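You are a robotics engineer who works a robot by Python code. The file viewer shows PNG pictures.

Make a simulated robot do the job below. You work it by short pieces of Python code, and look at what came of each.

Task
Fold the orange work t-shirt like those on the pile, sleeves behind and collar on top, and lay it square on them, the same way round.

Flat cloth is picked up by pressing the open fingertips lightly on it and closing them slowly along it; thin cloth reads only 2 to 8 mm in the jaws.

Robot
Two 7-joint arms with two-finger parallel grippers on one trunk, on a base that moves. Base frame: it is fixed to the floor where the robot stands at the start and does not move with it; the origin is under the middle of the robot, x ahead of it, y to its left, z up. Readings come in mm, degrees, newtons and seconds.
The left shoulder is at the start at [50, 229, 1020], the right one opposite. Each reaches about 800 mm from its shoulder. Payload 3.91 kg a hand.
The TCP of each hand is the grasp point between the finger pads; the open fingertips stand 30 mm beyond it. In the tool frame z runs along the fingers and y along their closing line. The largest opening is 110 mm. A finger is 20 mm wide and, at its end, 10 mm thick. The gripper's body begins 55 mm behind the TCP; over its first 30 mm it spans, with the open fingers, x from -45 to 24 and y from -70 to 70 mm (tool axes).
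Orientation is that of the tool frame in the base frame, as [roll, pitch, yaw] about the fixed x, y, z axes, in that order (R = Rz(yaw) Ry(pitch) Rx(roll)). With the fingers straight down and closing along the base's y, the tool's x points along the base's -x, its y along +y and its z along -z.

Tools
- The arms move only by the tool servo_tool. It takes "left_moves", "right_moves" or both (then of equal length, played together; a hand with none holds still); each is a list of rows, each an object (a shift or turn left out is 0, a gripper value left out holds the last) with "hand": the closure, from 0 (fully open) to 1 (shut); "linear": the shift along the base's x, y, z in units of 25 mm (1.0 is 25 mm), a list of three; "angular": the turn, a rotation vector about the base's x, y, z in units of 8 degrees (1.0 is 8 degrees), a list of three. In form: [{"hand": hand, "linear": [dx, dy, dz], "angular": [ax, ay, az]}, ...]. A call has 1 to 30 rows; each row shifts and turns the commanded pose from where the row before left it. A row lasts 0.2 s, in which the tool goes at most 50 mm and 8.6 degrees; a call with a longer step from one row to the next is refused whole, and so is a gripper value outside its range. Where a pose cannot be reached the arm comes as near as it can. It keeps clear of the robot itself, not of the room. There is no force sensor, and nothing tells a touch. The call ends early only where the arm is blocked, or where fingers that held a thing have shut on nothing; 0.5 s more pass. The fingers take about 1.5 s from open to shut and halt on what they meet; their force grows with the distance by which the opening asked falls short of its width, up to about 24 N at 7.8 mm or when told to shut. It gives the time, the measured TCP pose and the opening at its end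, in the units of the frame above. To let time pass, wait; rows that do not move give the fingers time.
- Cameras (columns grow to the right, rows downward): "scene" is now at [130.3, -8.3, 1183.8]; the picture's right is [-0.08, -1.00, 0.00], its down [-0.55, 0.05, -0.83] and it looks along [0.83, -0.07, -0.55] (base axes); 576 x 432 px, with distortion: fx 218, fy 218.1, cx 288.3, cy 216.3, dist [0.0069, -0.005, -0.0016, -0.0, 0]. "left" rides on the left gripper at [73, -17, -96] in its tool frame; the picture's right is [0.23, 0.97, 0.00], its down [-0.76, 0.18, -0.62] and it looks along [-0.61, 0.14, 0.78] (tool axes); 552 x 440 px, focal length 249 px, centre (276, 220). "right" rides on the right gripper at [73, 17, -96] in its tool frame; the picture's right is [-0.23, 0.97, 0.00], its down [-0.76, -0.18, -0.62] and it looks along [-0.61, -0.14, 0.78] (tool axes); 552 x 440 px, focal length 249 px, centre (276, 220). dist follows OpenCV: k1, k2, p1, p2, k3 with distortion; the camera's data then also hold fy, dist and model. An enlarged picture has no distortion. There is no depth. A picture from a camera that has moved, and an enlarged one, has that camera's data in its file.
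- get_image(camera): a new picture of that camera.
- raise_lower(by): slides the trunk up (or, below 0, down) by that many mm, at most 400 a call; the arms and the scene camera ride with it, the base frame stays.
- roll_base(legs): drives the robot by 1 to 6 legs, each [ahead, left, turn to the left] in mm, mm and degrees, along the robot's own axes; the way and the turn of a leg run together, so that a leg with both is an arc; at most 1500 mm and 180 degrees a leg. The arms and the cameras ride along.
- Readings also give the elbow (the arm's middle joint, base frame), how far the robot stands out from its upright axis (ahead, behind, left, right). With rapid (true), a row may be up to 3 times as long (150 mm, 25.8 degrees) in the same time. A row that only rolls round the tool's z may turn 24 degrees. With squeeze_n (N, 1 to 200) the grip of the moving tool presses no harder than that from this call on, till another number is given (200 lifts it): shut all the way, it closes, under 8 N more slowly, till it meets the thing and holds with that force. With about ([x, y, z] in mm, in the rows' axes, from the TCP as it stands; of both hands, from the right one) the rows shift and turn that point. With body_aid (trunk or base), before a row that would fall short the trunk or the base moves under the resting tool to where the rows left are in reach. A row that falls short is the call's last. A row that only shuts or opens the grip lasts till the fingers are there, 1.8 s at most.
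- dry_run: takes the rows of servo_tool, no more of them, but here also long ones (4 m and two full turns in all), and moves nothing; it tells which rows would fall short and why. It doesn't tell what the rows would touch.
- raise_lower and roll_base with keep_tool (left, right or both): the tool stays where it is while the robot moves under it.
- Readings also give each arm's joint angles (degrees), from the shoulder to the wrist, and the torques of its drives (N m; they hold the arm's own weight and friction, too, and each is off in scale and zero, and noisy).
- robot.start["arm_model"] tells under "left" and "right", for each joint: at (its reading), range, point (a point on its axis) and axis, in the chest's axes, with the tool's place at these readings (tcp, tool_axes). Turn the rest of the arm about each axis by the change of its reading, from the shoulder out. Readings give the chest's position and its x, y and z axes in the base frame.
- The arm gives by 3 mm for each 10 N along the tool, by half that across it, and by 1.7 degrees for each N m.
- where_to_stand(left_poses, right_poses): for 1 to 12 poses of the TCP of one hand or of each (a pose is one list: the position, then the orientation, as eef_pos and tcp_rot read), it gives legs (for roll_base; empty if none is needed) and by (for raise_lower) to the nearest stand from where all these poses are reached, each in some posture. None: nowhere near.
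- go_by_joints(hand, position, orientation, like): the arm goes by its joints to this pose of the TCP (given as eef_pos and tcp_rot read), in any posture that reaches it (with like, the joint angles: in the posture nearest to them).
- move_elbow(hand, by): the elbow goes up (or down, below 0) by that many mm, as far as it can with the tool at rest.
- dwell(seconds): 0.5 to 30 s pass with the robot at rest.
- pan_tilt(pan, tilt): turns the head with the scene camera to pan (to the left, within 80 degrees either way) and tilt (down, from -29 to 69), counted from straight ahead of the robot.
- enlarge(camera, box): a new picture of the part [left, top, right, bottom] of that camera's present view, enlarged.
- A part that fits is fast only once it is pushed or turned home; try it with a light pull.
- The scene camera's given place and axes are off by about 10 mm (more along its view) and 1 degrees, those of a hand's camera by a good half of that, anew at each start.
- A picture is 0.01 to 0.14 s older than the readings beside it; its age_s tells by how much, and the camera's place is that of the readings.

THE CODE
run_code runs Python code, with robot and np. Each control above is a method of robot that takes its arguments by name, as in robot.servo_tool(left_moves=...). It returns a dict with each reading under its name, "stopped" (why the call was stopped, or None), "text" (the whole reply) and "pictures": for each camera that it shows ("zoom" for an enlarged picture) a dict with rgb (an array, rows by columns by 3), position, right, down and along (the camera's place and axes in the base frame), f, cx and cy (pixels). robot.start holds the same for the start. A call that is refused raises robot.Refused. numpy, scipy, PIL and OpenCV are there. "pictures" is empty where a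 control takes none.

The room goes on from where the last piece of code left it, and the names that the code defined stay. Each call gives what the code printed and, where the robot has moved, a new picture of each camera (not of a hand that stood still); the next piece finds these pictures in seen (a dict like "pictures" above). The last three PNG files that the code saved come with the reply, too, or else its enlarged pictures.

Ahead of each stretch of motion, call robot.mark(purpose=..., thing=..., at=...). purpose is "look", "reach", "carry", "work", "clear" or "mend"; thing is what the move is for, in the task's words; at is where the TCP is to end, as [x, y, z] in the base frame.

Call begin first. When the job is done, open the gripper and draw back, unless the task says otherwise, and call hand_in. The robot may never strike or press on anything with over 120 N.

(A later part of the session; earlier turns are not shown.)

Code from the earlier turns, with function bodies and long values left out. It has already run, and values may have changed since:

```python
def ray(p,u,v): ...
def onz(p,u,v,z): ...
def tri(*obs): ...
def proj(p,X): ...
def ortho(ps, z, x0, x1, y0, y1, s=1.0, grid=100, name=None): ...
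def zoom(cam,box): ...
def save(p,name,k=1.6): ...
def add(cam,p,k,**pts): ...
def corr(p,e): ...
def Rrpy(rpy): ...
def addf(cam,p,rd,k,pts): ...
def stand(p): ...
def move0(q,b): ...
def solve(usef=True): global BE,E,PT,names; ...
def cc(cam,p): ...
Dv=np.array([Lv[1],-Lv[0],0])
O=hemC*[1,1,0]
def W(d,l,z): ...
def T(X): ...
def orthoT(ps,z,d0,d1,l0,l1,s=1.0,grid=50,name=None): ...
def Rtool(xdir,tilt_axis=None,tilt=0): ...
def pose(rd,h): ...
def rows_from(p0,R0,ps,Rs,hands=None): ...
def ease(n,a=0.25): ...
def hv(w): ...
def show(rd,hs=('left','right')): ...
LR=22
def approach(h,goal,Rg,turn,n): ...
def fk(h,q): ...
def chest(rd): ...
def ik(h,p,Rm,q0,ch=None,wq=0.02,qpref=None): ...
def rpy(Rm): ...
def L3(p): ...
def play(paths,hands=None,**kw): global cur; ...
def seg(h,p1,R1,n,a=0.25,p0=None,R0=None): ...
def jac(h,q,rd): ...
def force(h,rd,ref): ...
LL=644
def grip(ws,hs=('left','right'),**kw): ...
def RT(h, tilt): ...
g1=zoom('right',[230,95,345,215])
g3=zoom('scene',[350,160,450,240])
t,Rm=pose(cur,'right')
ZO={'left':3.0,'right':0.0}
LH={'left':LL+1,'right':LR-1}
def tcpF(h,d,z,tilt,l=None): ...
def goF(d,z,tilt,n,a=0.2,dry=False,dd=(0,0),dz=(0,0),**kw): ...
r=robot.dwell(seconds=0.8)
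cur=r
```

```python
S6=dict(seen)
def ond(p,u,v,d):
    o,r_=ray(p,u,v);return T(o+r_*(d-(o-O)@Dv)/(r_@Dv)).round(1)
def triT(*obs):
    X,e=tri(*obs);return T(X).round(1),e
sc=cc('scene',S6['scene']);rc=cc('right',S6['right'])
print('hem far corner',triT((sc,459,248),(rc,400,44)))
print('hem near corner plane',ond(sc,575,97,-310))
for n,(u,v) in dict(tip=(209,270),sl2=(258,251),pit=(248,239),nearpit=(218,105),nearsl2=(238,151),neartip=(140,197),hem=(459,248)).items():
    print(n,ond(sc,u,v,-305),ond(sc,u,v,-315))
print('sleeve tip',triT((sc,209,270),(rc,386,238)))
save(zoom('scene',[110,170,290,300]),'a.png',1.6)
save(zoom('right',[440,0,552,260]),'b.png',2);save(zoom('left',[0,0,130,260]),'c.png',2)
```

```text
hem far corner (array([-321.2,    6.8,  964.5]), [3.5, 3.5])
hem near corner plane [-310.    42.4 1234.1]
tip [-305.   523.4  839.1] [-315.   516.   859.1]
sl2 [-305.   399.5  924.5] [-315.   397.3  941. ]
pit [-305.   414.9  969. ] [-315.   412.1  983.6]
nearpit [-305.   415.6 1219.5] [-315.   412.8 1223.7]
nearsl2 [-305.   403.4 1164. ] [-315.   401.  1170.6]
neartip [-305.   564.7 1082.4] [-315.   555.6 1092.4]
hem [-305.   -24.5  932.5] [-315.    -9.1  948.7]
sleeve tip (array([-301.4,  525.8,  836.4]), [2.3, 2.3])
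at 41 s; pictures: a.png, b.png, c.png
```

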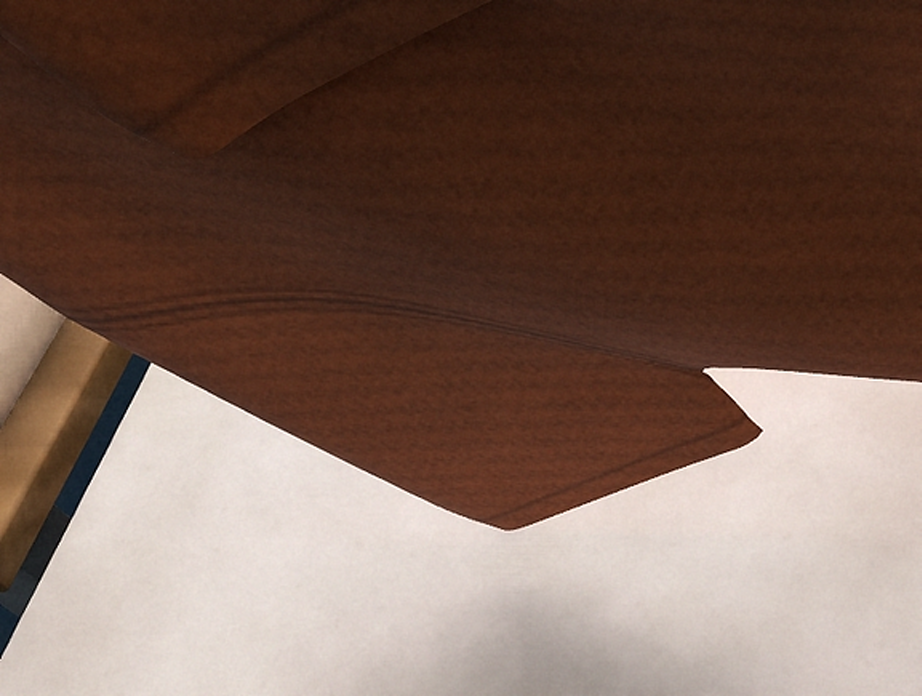

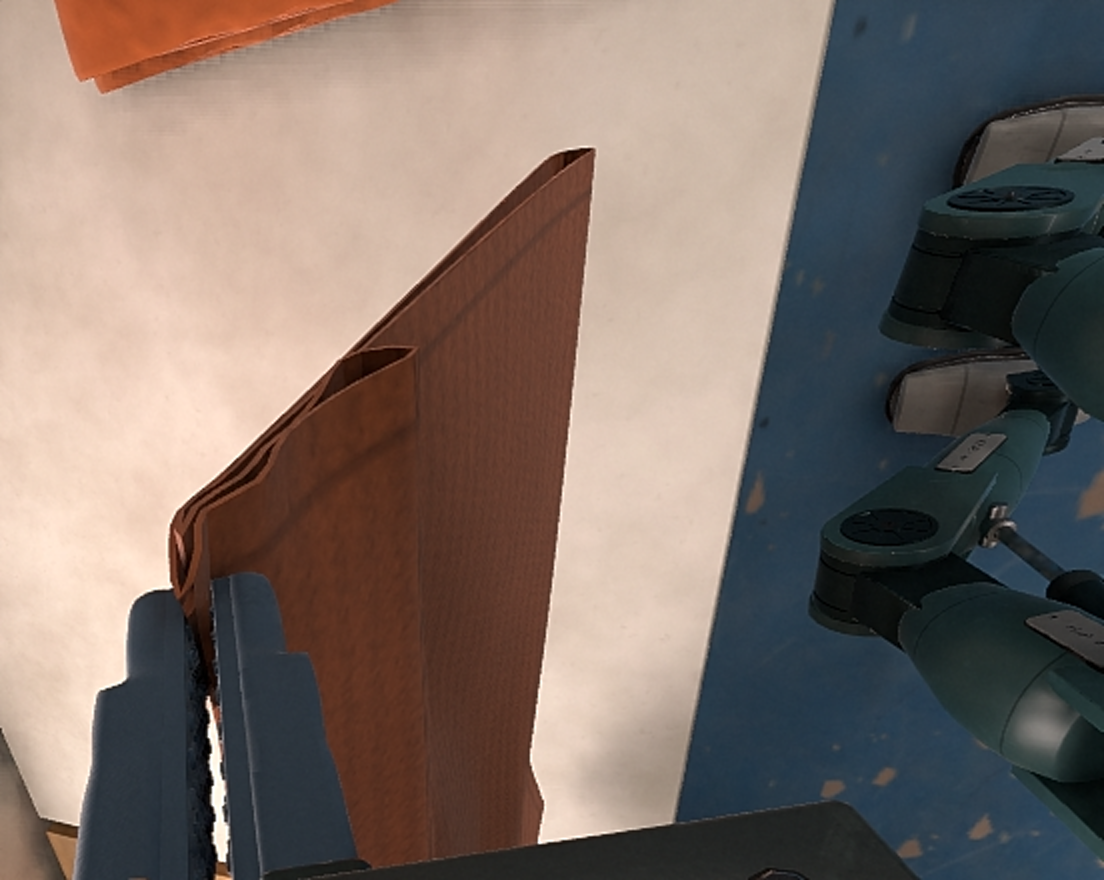

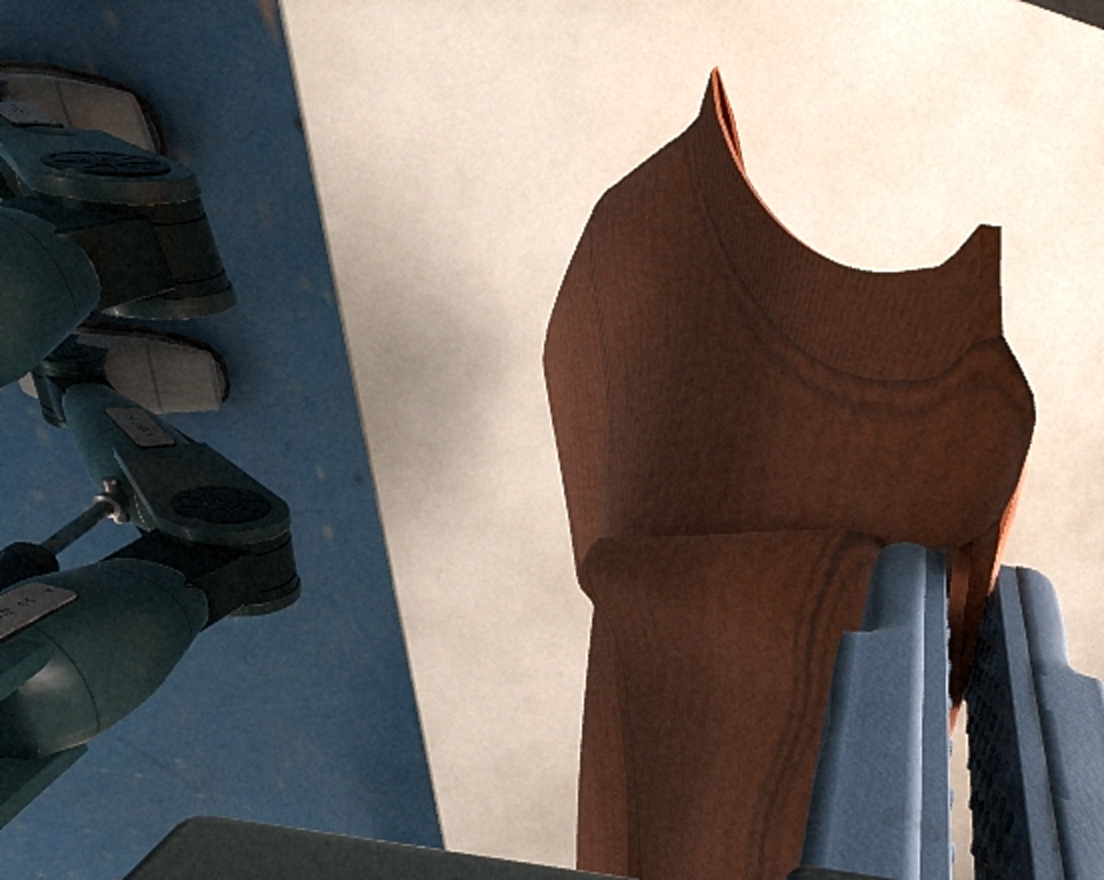

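```python
def pathF(way,n,a=0.15):
    """way: list of (d,z,tilt); smooth timing along the polyline"""
    way=np.array(way,float);L=np.r_[0,np.cumsum(np.linalg.norm(np.diff(way[:,:2],axis=0),axis=1))]
    s=ease(n,a)*L[-1];P=np.stack([np.interp(s,L,way[:,k]) for k in range(way.shape[1])],1)
    out={}
    for i,h in enumerate(('left','right')):
        q=[tcpF(h,p[0]+(p[3+i] if len(p)>3 else 0),p[1],p[2]) for p in P];out[h]=([a_ for a_,b_ in q],[b_ for a_,b_ in q])
    return out
pp=pathF([(-305,1322,28),(-298,1294,28),(-58,1056,28)],17)
print(play(pp,dry=True))
robot.mark(purpose='work',thing='orange t-shirt: fold the far sleeve and side behind',at=L3(pp['right'][0][-1]))
r=play(pp);show(r)
```

```text
every row is in reach
left T [ -72.9  644.6 1085. ] rot [152.2, -0.3, 79.6] w 6.5 q [104.2, 51.8, -101.3, 86.7, -98.0, 67.9, 127.4] tau [13.64, -0.67, 6.36, -0.58, -0.48, -0.27, 0.03] elb [-420.  798. 1248.]
right T [ -72.3   21.  1082.5] rot [-151.9, -0.4, -100.3] w 3.6 q [104.4, 51.7, -102.2, 85.7, -97.5, 66.7, 126.2] tau [13.35, -1.43, 7.04, -1.4, -0.44, -0.36, -0.06] elb [-425. -124. 1248.]
t 45.2 stopped None chest [-674.4  338.2 1200.7] [630.0, 300.0, 530.0, 530.0]
at 45 s; pictures: scene, right, left
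```

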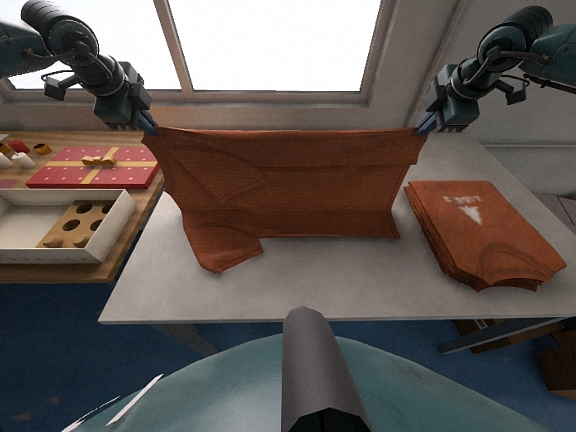

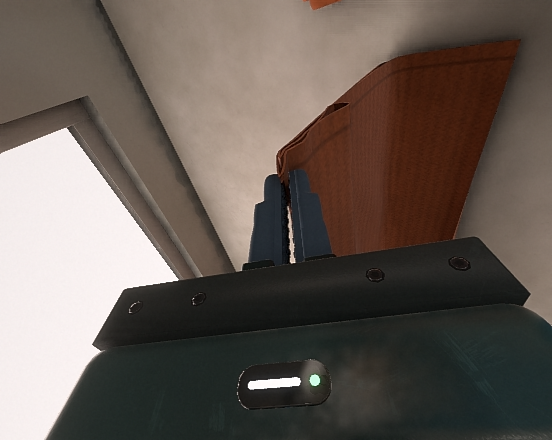

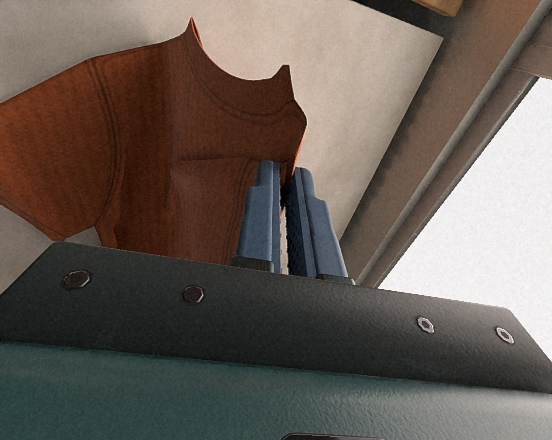

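```python
S7=dict(seen)
za=zoom('scene',[165,185,295,285]);zb=zoom('scene',[300,185,430,260])
save(za,'a.png',2)
orthoT([cc('scene',p) for p in (S7['scene'],za,zb)],799,-420,50,-100,800,1.25,name='o1.png')
print('hem corner',T(onz(cc('right',S7['right']),521,39,799)).round(1))
print('shoulder seam',T(onz(cc('left',S7['left']),90,59,799)).round(1),'pit',T(onz(cc('left',S7['left']),97,227,799)).round(1))
```

```text
hem corner [-192.     7.4  799. ]
shoulder seam [-149.2  638.5  799. ] pit [-183.5  410.1  799. ]
at 46 s; pictures: a.png, o1.png
```

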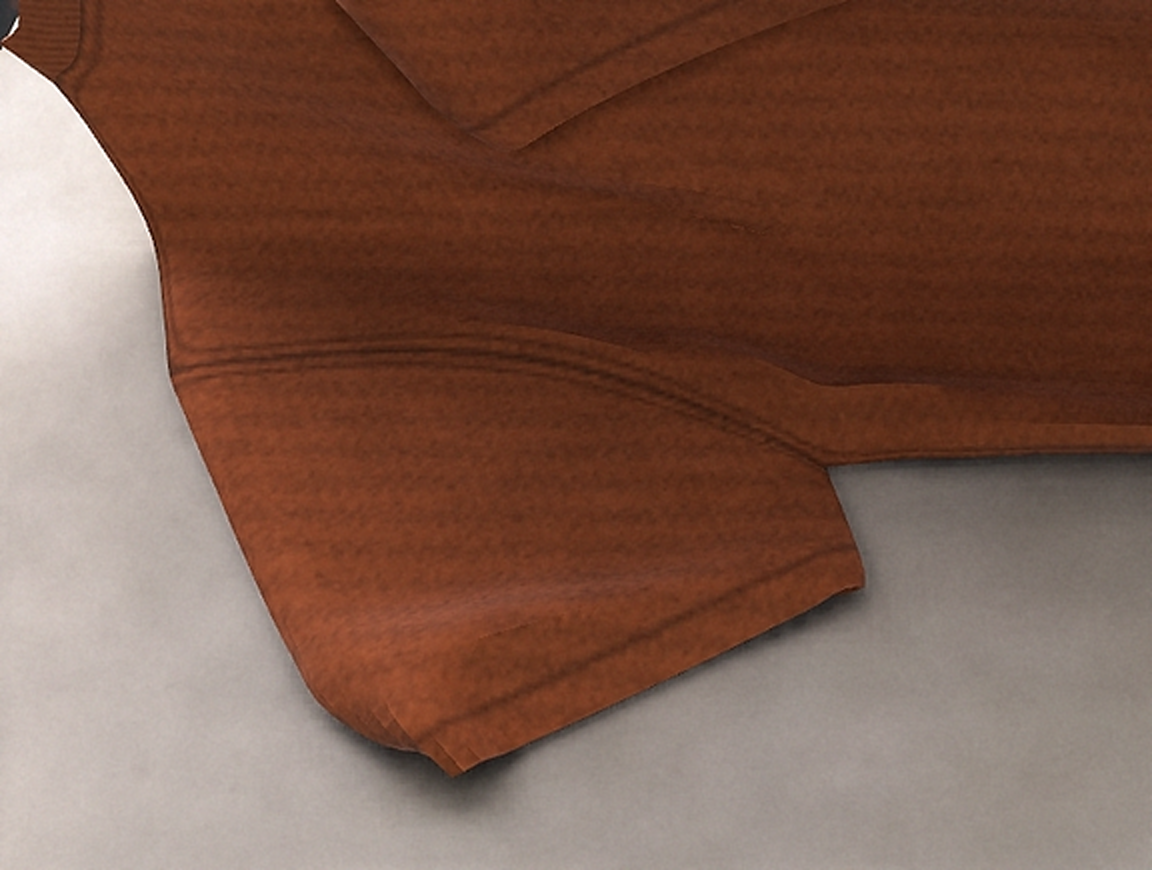

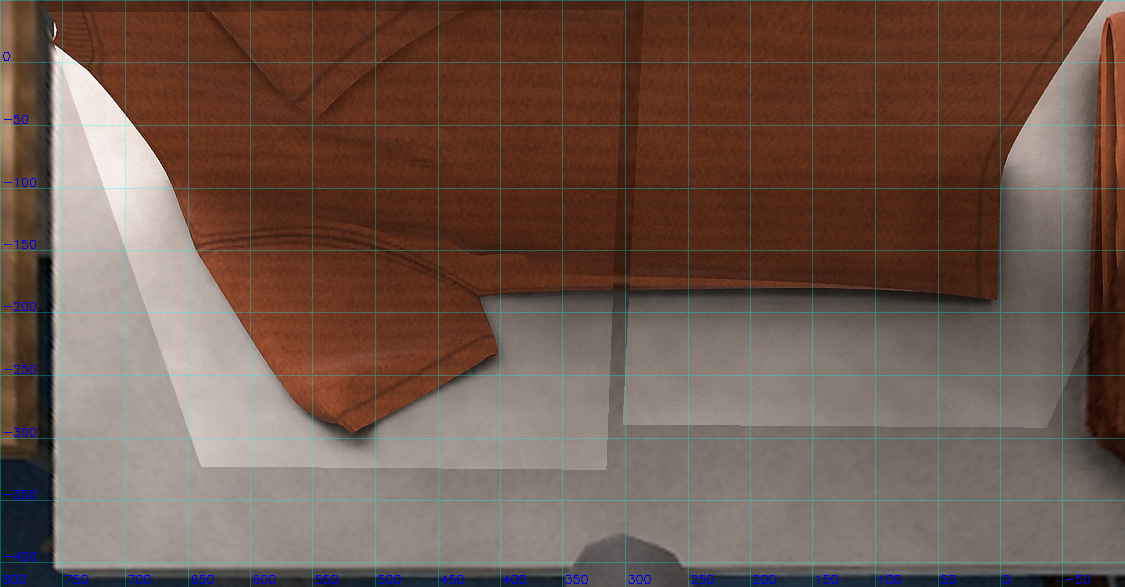

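```python
print(play(pathF([(-58,1056,28),(-115,1026,29),(-205,946,33),(-340,812,40)],20),dry=True))
pp=pathF([(-58,1056,28),(-115,1026,29),(-215,936,33)],11,0.12)
robot.mark(purpose='work',thing='orange t-shirt: lay the body over both sleeves',at=L3(tcpF('right',-340,812,40)[0]))
r=play(pp);show(r)
```

```text
every row is in reach
left T [-231.7  644.6  963.8] rot [147.3, -0.1, 79.7] w 6.5 q [93.4, 75.9, -110.0, 126.9, -129.6, 58.6, 154.1] tau [7.86, -0.48, 6.38, 0.58, -0.38, 0.02, -0.05] elb [-528.  862. 1199.]
right T [-232.    20.4  961.1] rot [-146.8, 0.0, -100.2] w 3.6 q [93.7, 76.7, -111.0, 126.0, -129.9, 56.7, 152.8] tau [8.02, -0.99, 6.21, 0.22, -0.47, -0.01, -0.02] elb [-537. -189. 1199.]
t 48.7 stopped None chest [-674.3  338.1 1199.9] [470.0, 300.0, 590.0, 590.0]
at 49 s; pictures: scene, right, left
```

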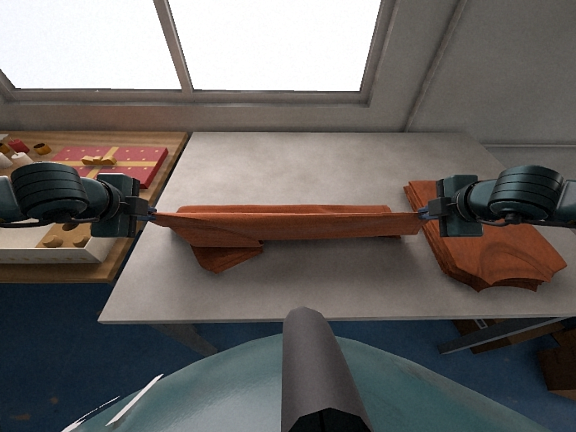

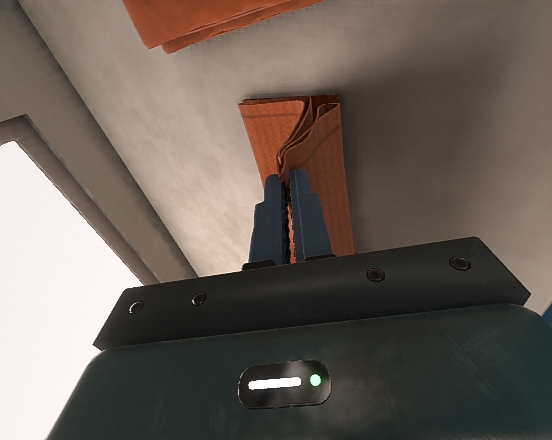

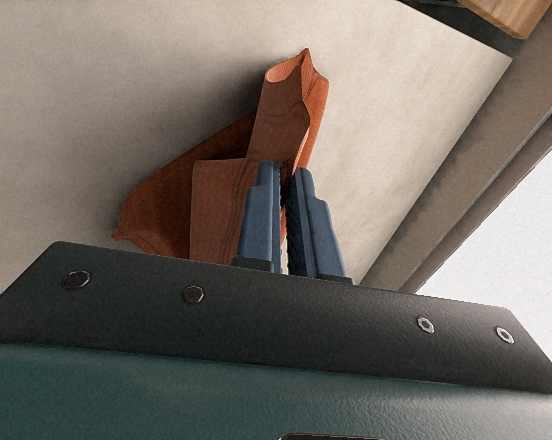

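```python
S8=dict(seen)
za=zoom('scene',[150,185,300,290]);zb=zoom('scene',[290,175,440,280])
zr=zoom('right',[225,70,365,190]);save(zr,'a.png',2)
zl=zoom('left',[100,30,350,260]);save(zl,'b.png',2)
orthoT([cc('scene',p) for p in (S8['scene'],za,zb)],803,-420,50,-100,800,1.25,name='o1.png')
print('fold',T(onz(cc('right',S8['right']),238,104,803)).round(1),'seam',T(onz(cc('right',S8['right']),340,95,799)).round(1))
print('left fold',T(onz(cc('left',S8['left']),328,83,803)).round(1))
```

```text
fold [-64.    9.3 803. ] seam [-194.8    9.7  799. ]
left fold [-68.9 671.  803. ]
at 50 s; pictures: a.png, b.png, o1.png
```

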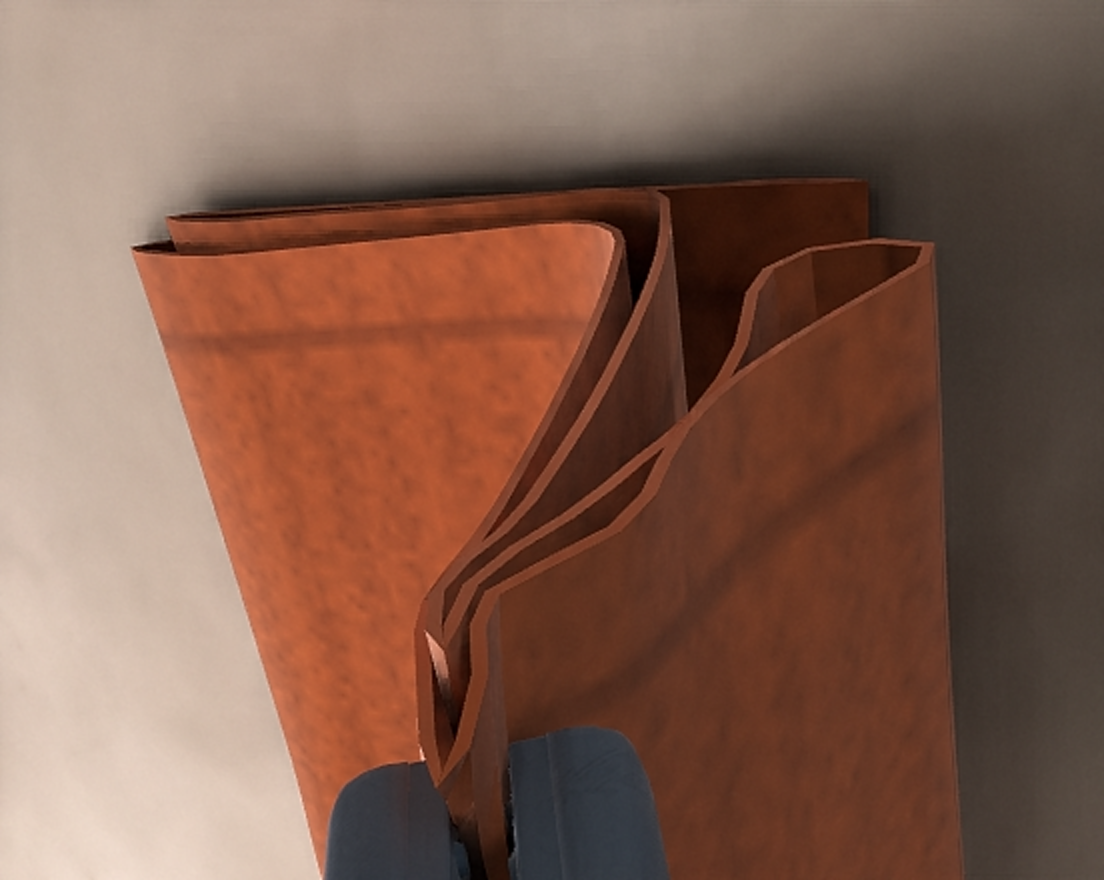

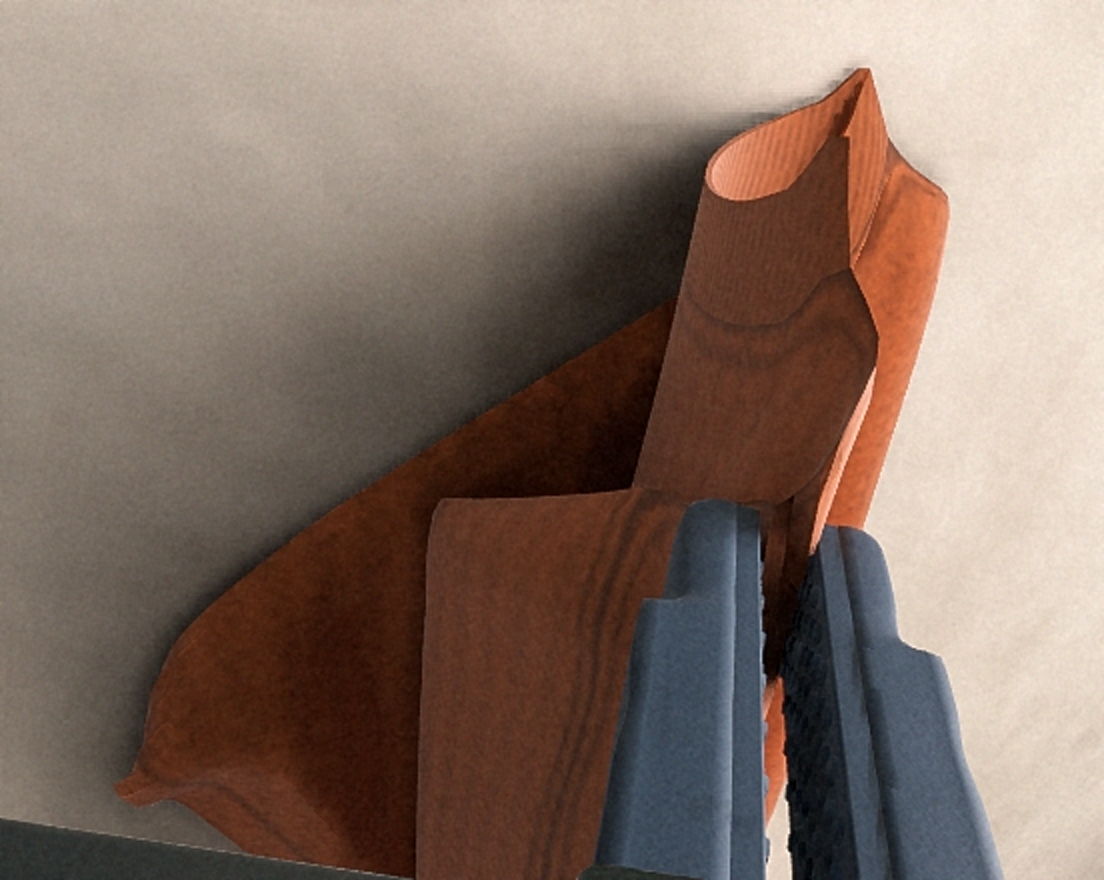

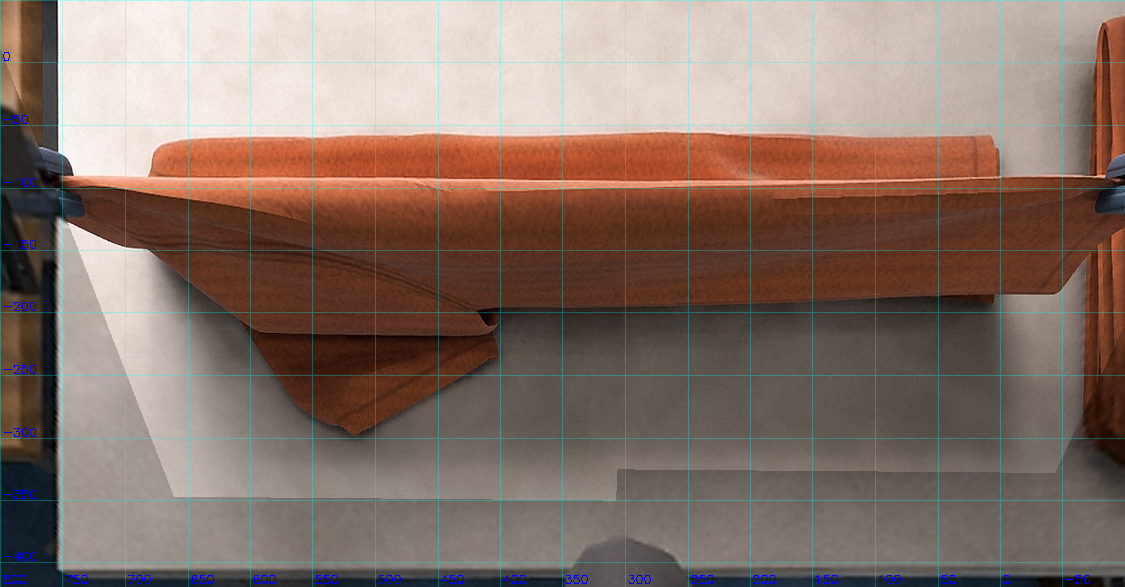

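```python
pp=pathF([(-215,936,33),(-270,910,35)],4,0.12)
r=play(pp);show(r)
def look(z=803,boxes=([130,185,300,310],[290,175,460,300])):
    global S9
    S9={c:robot.get_image(camera=c)['pictures'][c] for c in('scene','left','right')}
    zz=[zoom('scene',b) for b in boxes]
    orthoT([cc('scene',p) for p in [S9['scene']]+zz],z,-420,50,-100,800,1.25,name='o1.png')
look()
zr=zoom('right',[180,60,380,220]);save(zr,'a.png',2)
zl=zoom('left',[130,30,400,260]);save(zl,'b.png',1.6)
```

```text
left T [-288.5  644.5  938. ] rot [145.3, -0.4, 79.9] w 6.5 q [86.6, 83.2, -112.5, 136.9, -144.4, 57.9, 162.0] tau [5.39, 0.35, 5.62, 1.52, -0.43, 0.1, 0.09] elb [-567.  872. 1189.]
right T [-288.6   20.8  934.7] rot [-144.9, 0.1, -100.2] w 3.6 q [86.9, 84.3, -113.4, 135.6, -144.4, 55.0, 160.3] tau [6.59, 0.09, 5.41, 0.95, -0.46, 0.0, -0.1] elb [-578. -198. 1189.]
t 50.8 stopped None chest [-674.5  338.1 1199.9] [420.0, 300.0, 600.0, 600.0]
at 52 s; pictures: scene, right, left, o1.png, a.png, b.png
```

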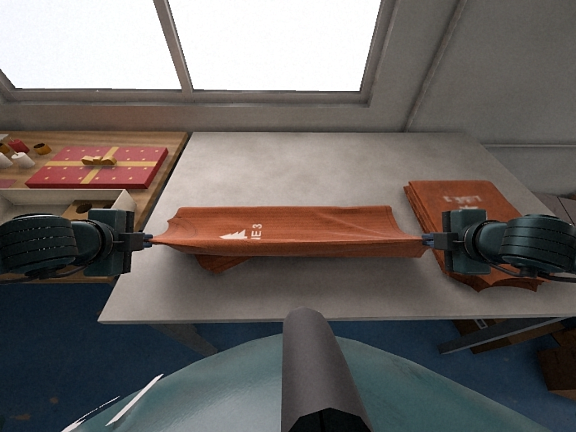

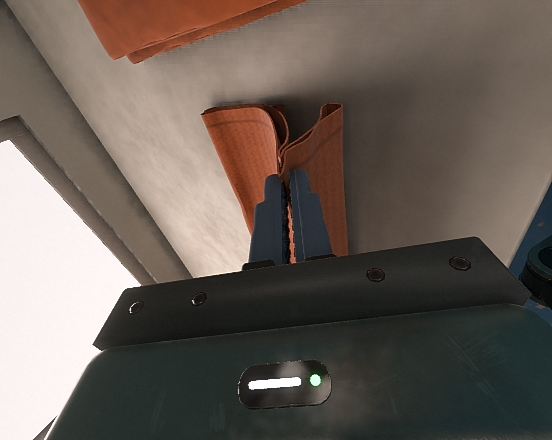

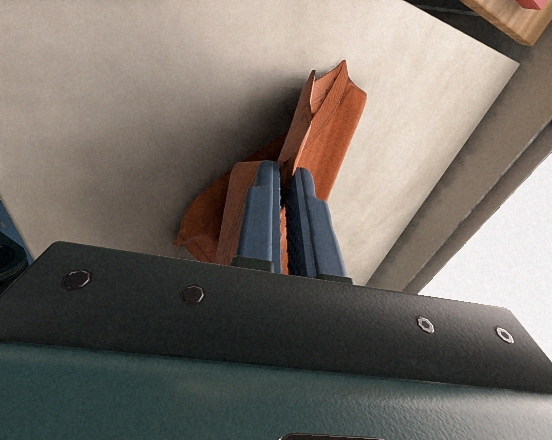

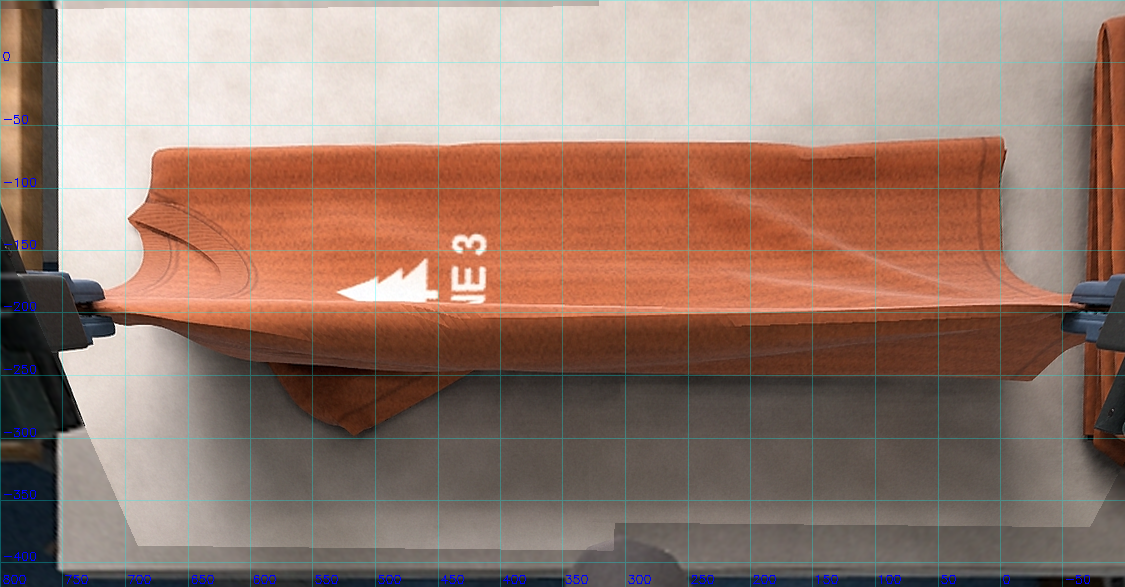

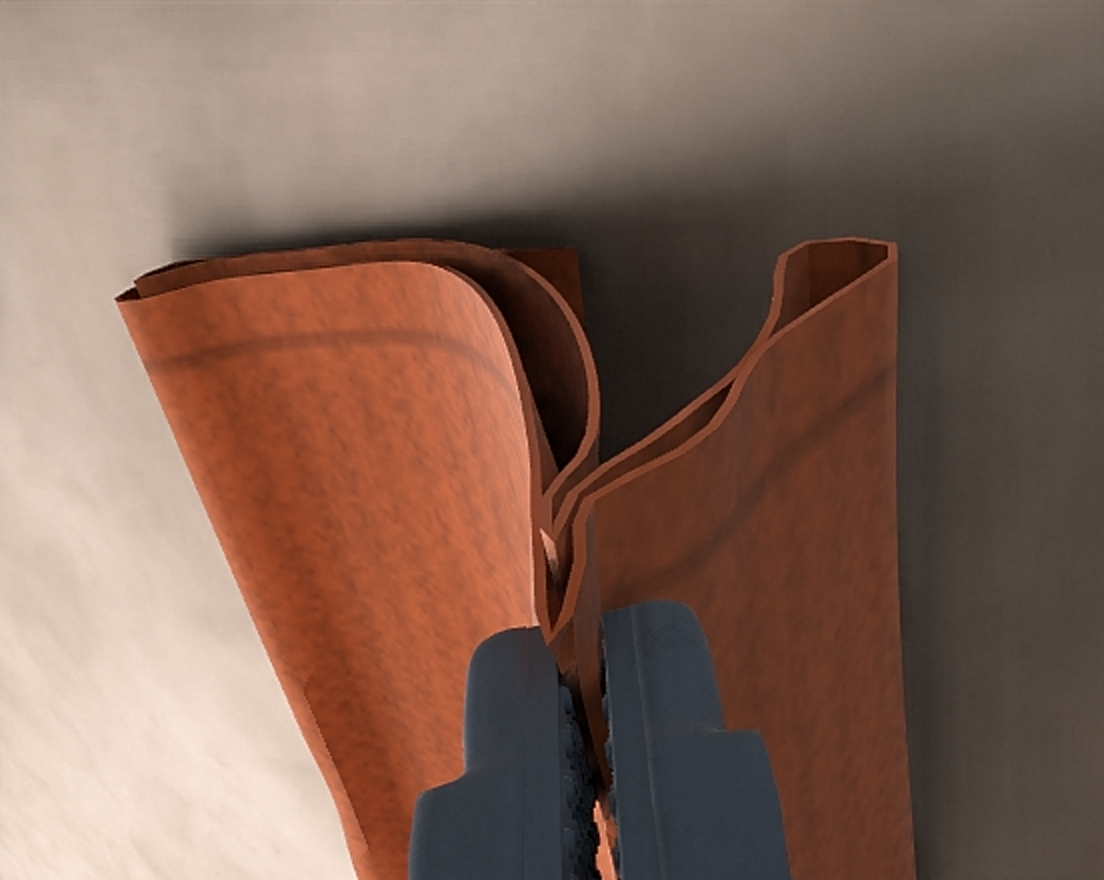

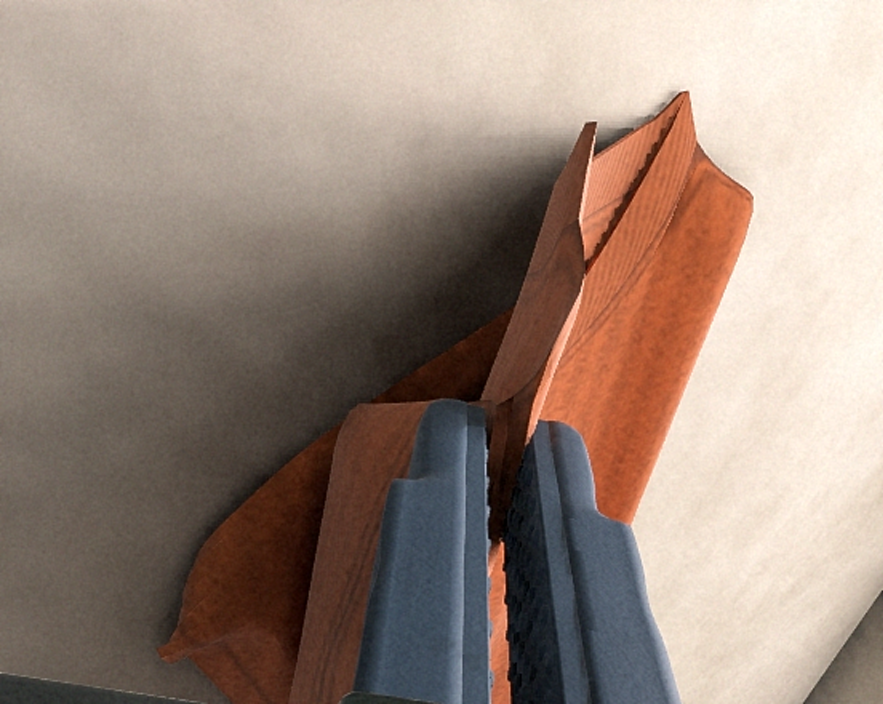

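```python
zrc=cc('right',zr);zlc=cc('left',zl)
def u2(k,u,v): return (u+.5)/k-.5,(v+.5)/k-.5
print('seam',T(onz(zrc,*u2(2,578,248),797)).round(1))
for z in (803,810,817,824): print(z,'apex hem',T(onz(zrc,*u2(2,117,300),z)).round(1),'sh',T(onz(zlc,*u2(1.6,753,198),z)).round(1),'neckF',T(onz(zlc,*u2(1.6,687,92),z)).round(1))
ze=zoom('scene',[370,195,440,265]);save(ze,'a.png',2)
zf=zoom('scene',[140,195,220,265]);save(zf,'b.png',2)
```

```text
seam [-194.9    9.7  797. ]
803 apex hem [-61.8  14.  803. ] sh [-70.  669.3 803. ] neckF [-126.9  697.7  803. ]
810 apex hem [-71.5  11.7 810. ] sh [-79.9 670.7 810. ] neckF [-134.8  698.1  810. ]
817 apex hem [-81.3   9.3 817. ] sh [-89.9 672.2 817. ] neckF [-142.8  698.5  817. ]
824 apex hem [-91.1   6.9 824. ] sh [-99.9 673.6 824. ] neckF [-150.8  699.   824. ]
at 52 s; pictures: a.png, b.png
```

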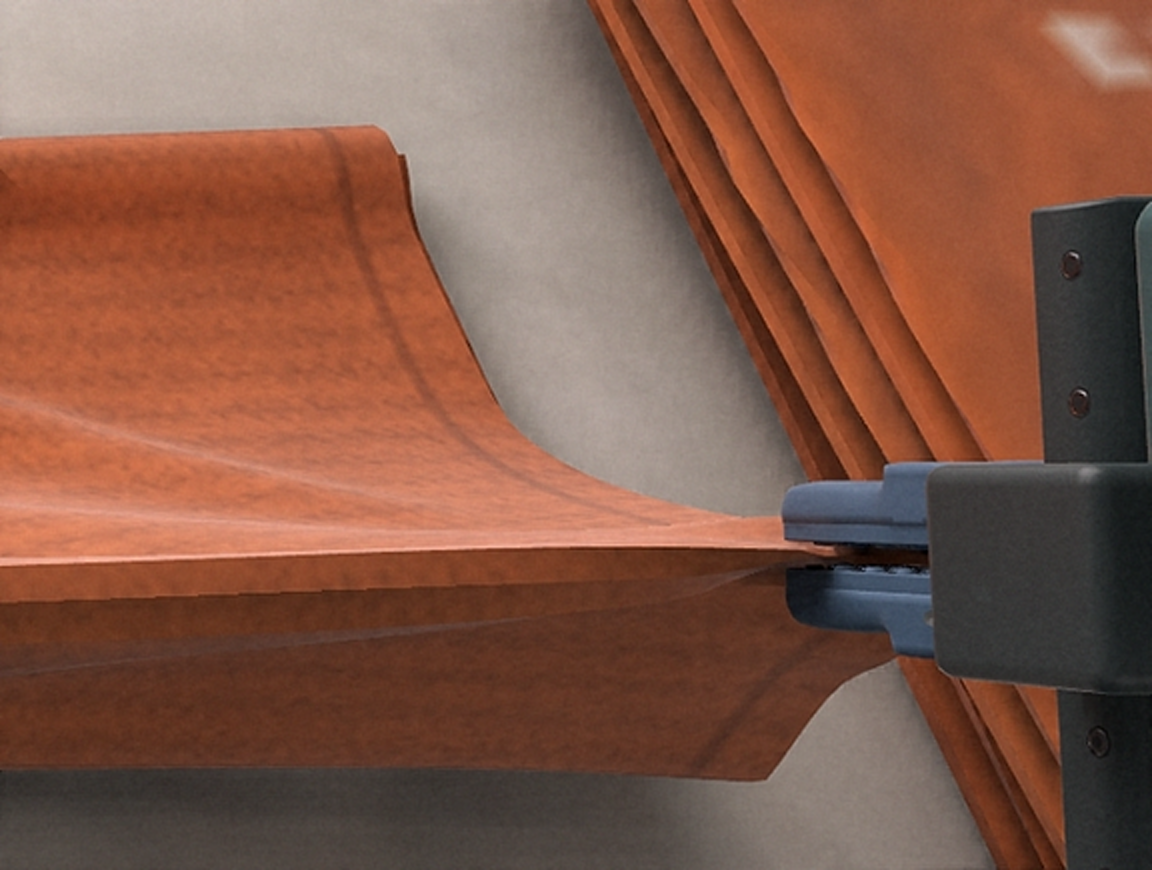

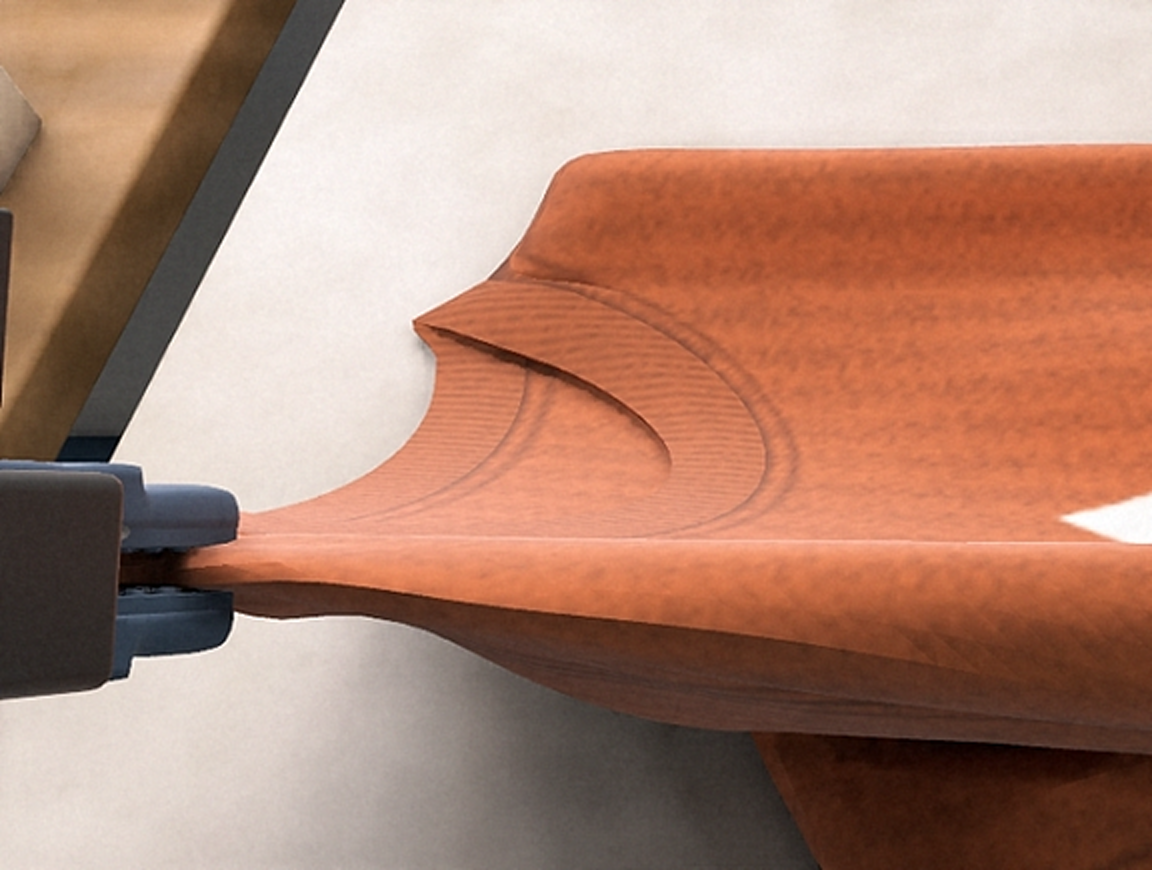

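```python
zec=cc('scene',ze);zfc=cc('scene',zf)
print('hem loop',triT((zec,*u2(2,378,127)),(zrc,*u2(2,117,300))))
print('neckF',triT((zfc,*u2(2,412,321)),(zlc,*u2(1.6,687,92))))
print('sh loop',triT((zfc,*u2(2,575,157)),(zlc,*u2(1.6,753,198))))
print('near seam corner',triT((zec,*u2(2,767,779)),(zrc,*u2(2,896,243))))
for dd,zz,tl in((-345,812,40),(-345,812,35),(-355,812,32)):
    print(dd,tl,play(pathF([(-270,910,35),(dd,zz,tl)],6),dry=True))
```

```text
hem loop (array([-75.5,   9.6, 816.1]), [2.7, 2.7])
neckF (array([-125.4,  697.8,  802.6]), [0.7, 0.7])
sh loop (array([-77.4, 670.7, 809.1]), [0.8, 0.8])
near seam corner (array([-274.7,   -0.9,  836.9]), [0.9, 0.9])
-345 40 every row is in reach
-345 35 every row is in reach
-355 32 every row is in reach
at 52 s; pictures: scene
```

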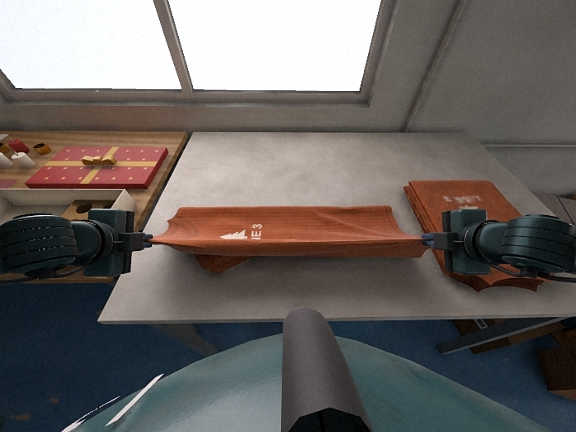

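```python
pp=pathF([(-270,910,35,0,0),(-324,841,37,9,0)],6,0.12)
r=play(pp);show(r)
look()
zr=zoom('right',[150,60,390,240]);save(zr,'a.png',2)
zl=zoom('left',[170,30,440,260]);save(zl,'b.png',1.6)
```

```text
left T [-334.   644.   868.1] rot [143.2, -0.2, 79.9] w 6.5 q [-29.0, 53.0, -2.7, 136.7, -161.7, 63.2, 132.8] tau [2.3, 6.41, 4.12, 4.95, -0.39, -0.2, -0.03] elb [-695.  814. 1026.]
right T [-342.7   20.9  865.5] rot [-143.0, -0.4, -100.2] w 3.6 q [-32.5, 47.5, 2.7, 136.5, -160.1, 62.5, 125.0] tau [2.42, 5.67, 3.86, 4.47, -0.34, -0.34, -0.05] elb [-722. -120. 1013.]
t 59.7 stopped None chest [-674.5  338.2 1199.8] [370.0, 300.0, 550.0, 530.0]
at 60 s; pictures: scene, right, left, o1.png, a.png, b.png
```

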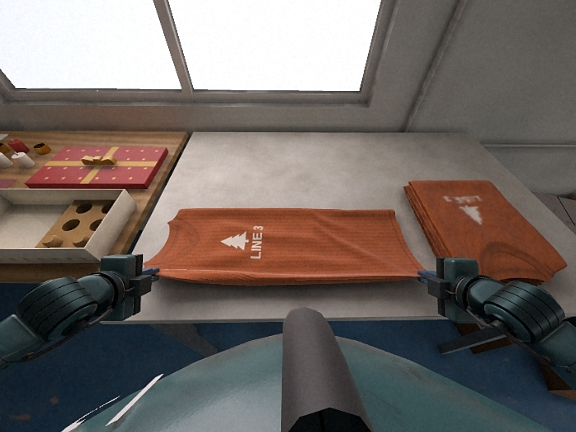

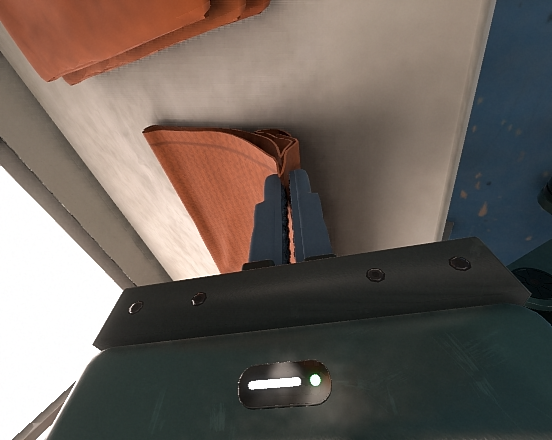

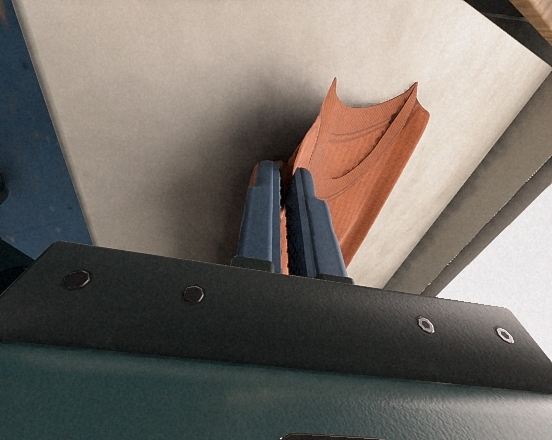

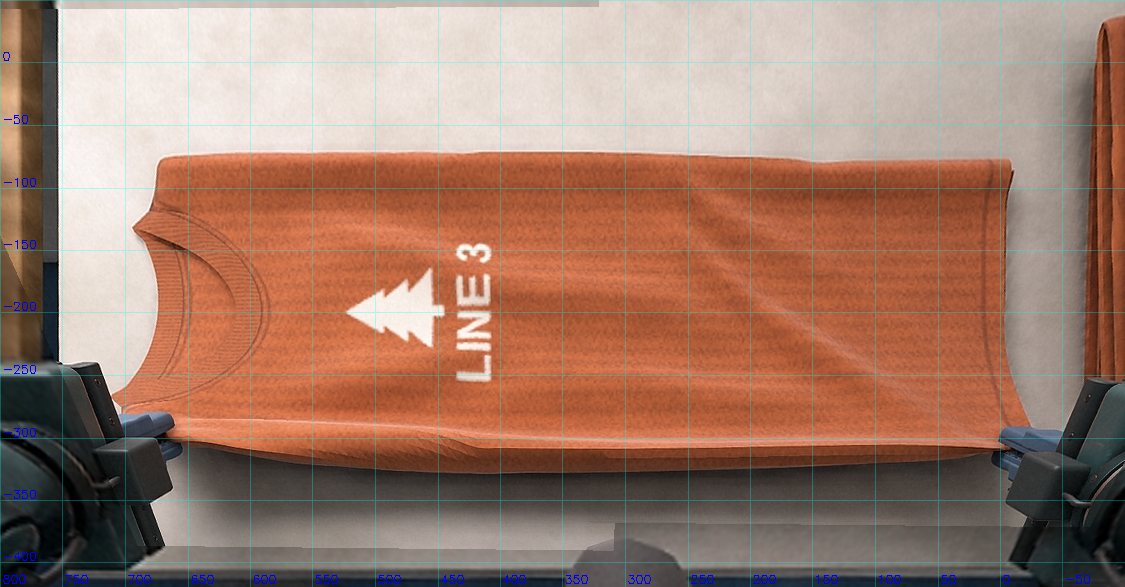

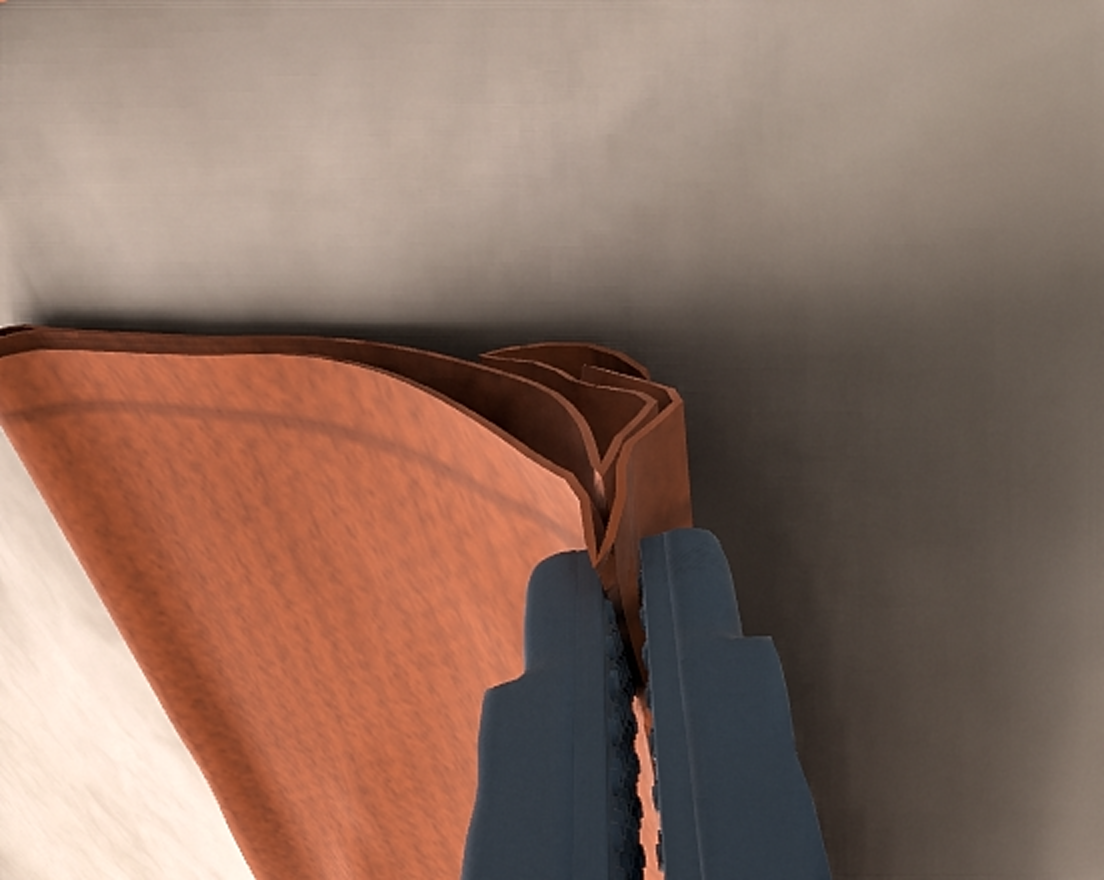

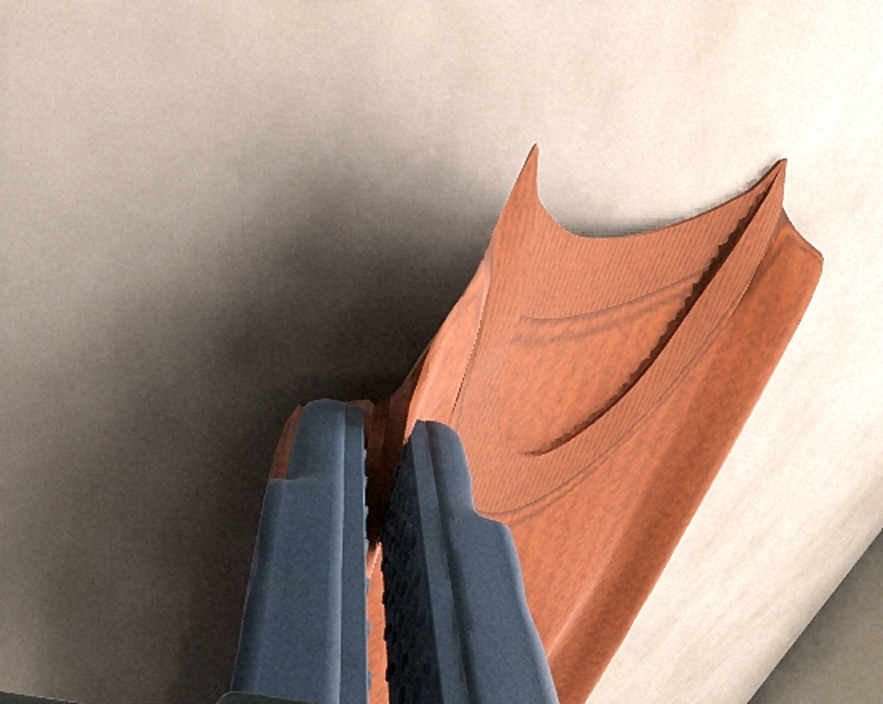

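```python
pp=pathF([(-324,841,37,9,0),(-354,811,38,9,0)],4,0.12)
print(play(pp,dry=True))
r=play(pp);show(r)
look(805,([120,185,300,320],[290,175,470,310]))
zr=zoom('right',[110,80,390,270]);save(zr,'a.png',2)
zl=zoom('left',[190,50,470,280]);save(zl,'b.png',1.6)
```

```text
every row is in reach
left T [-364.2  644.2  837.7] rot [142.1, -0.2, 79.9] w 6.5 q [-36.7, 23.3, 8.8, 135.7, -163.8, 61.4, 102.6] tau [-0.67, 3.75, 2.95, 6.21, -0.18, -0.44, 0.03] elb [-776.  693.  961.]
right T [-372.9   20.8  835.2] rot [-142.1, -0.4, -100.2] w 3.6 q [-40.4, 33.6, 7.1, 135.3, -163.9, 56.5, 112.3] tau [0.52, 3.71, 3.14, 5.05, -0.17, -0.4, -0.08] elb [-778.  -64.  991.]
t 61.3 stopped None chest [-674.4  338.2 1200.1] [340.0, 300.0, 420.0, 470.0]
at 63 s; pictures: scene, right, left, o1.png, a.png, b.png
```

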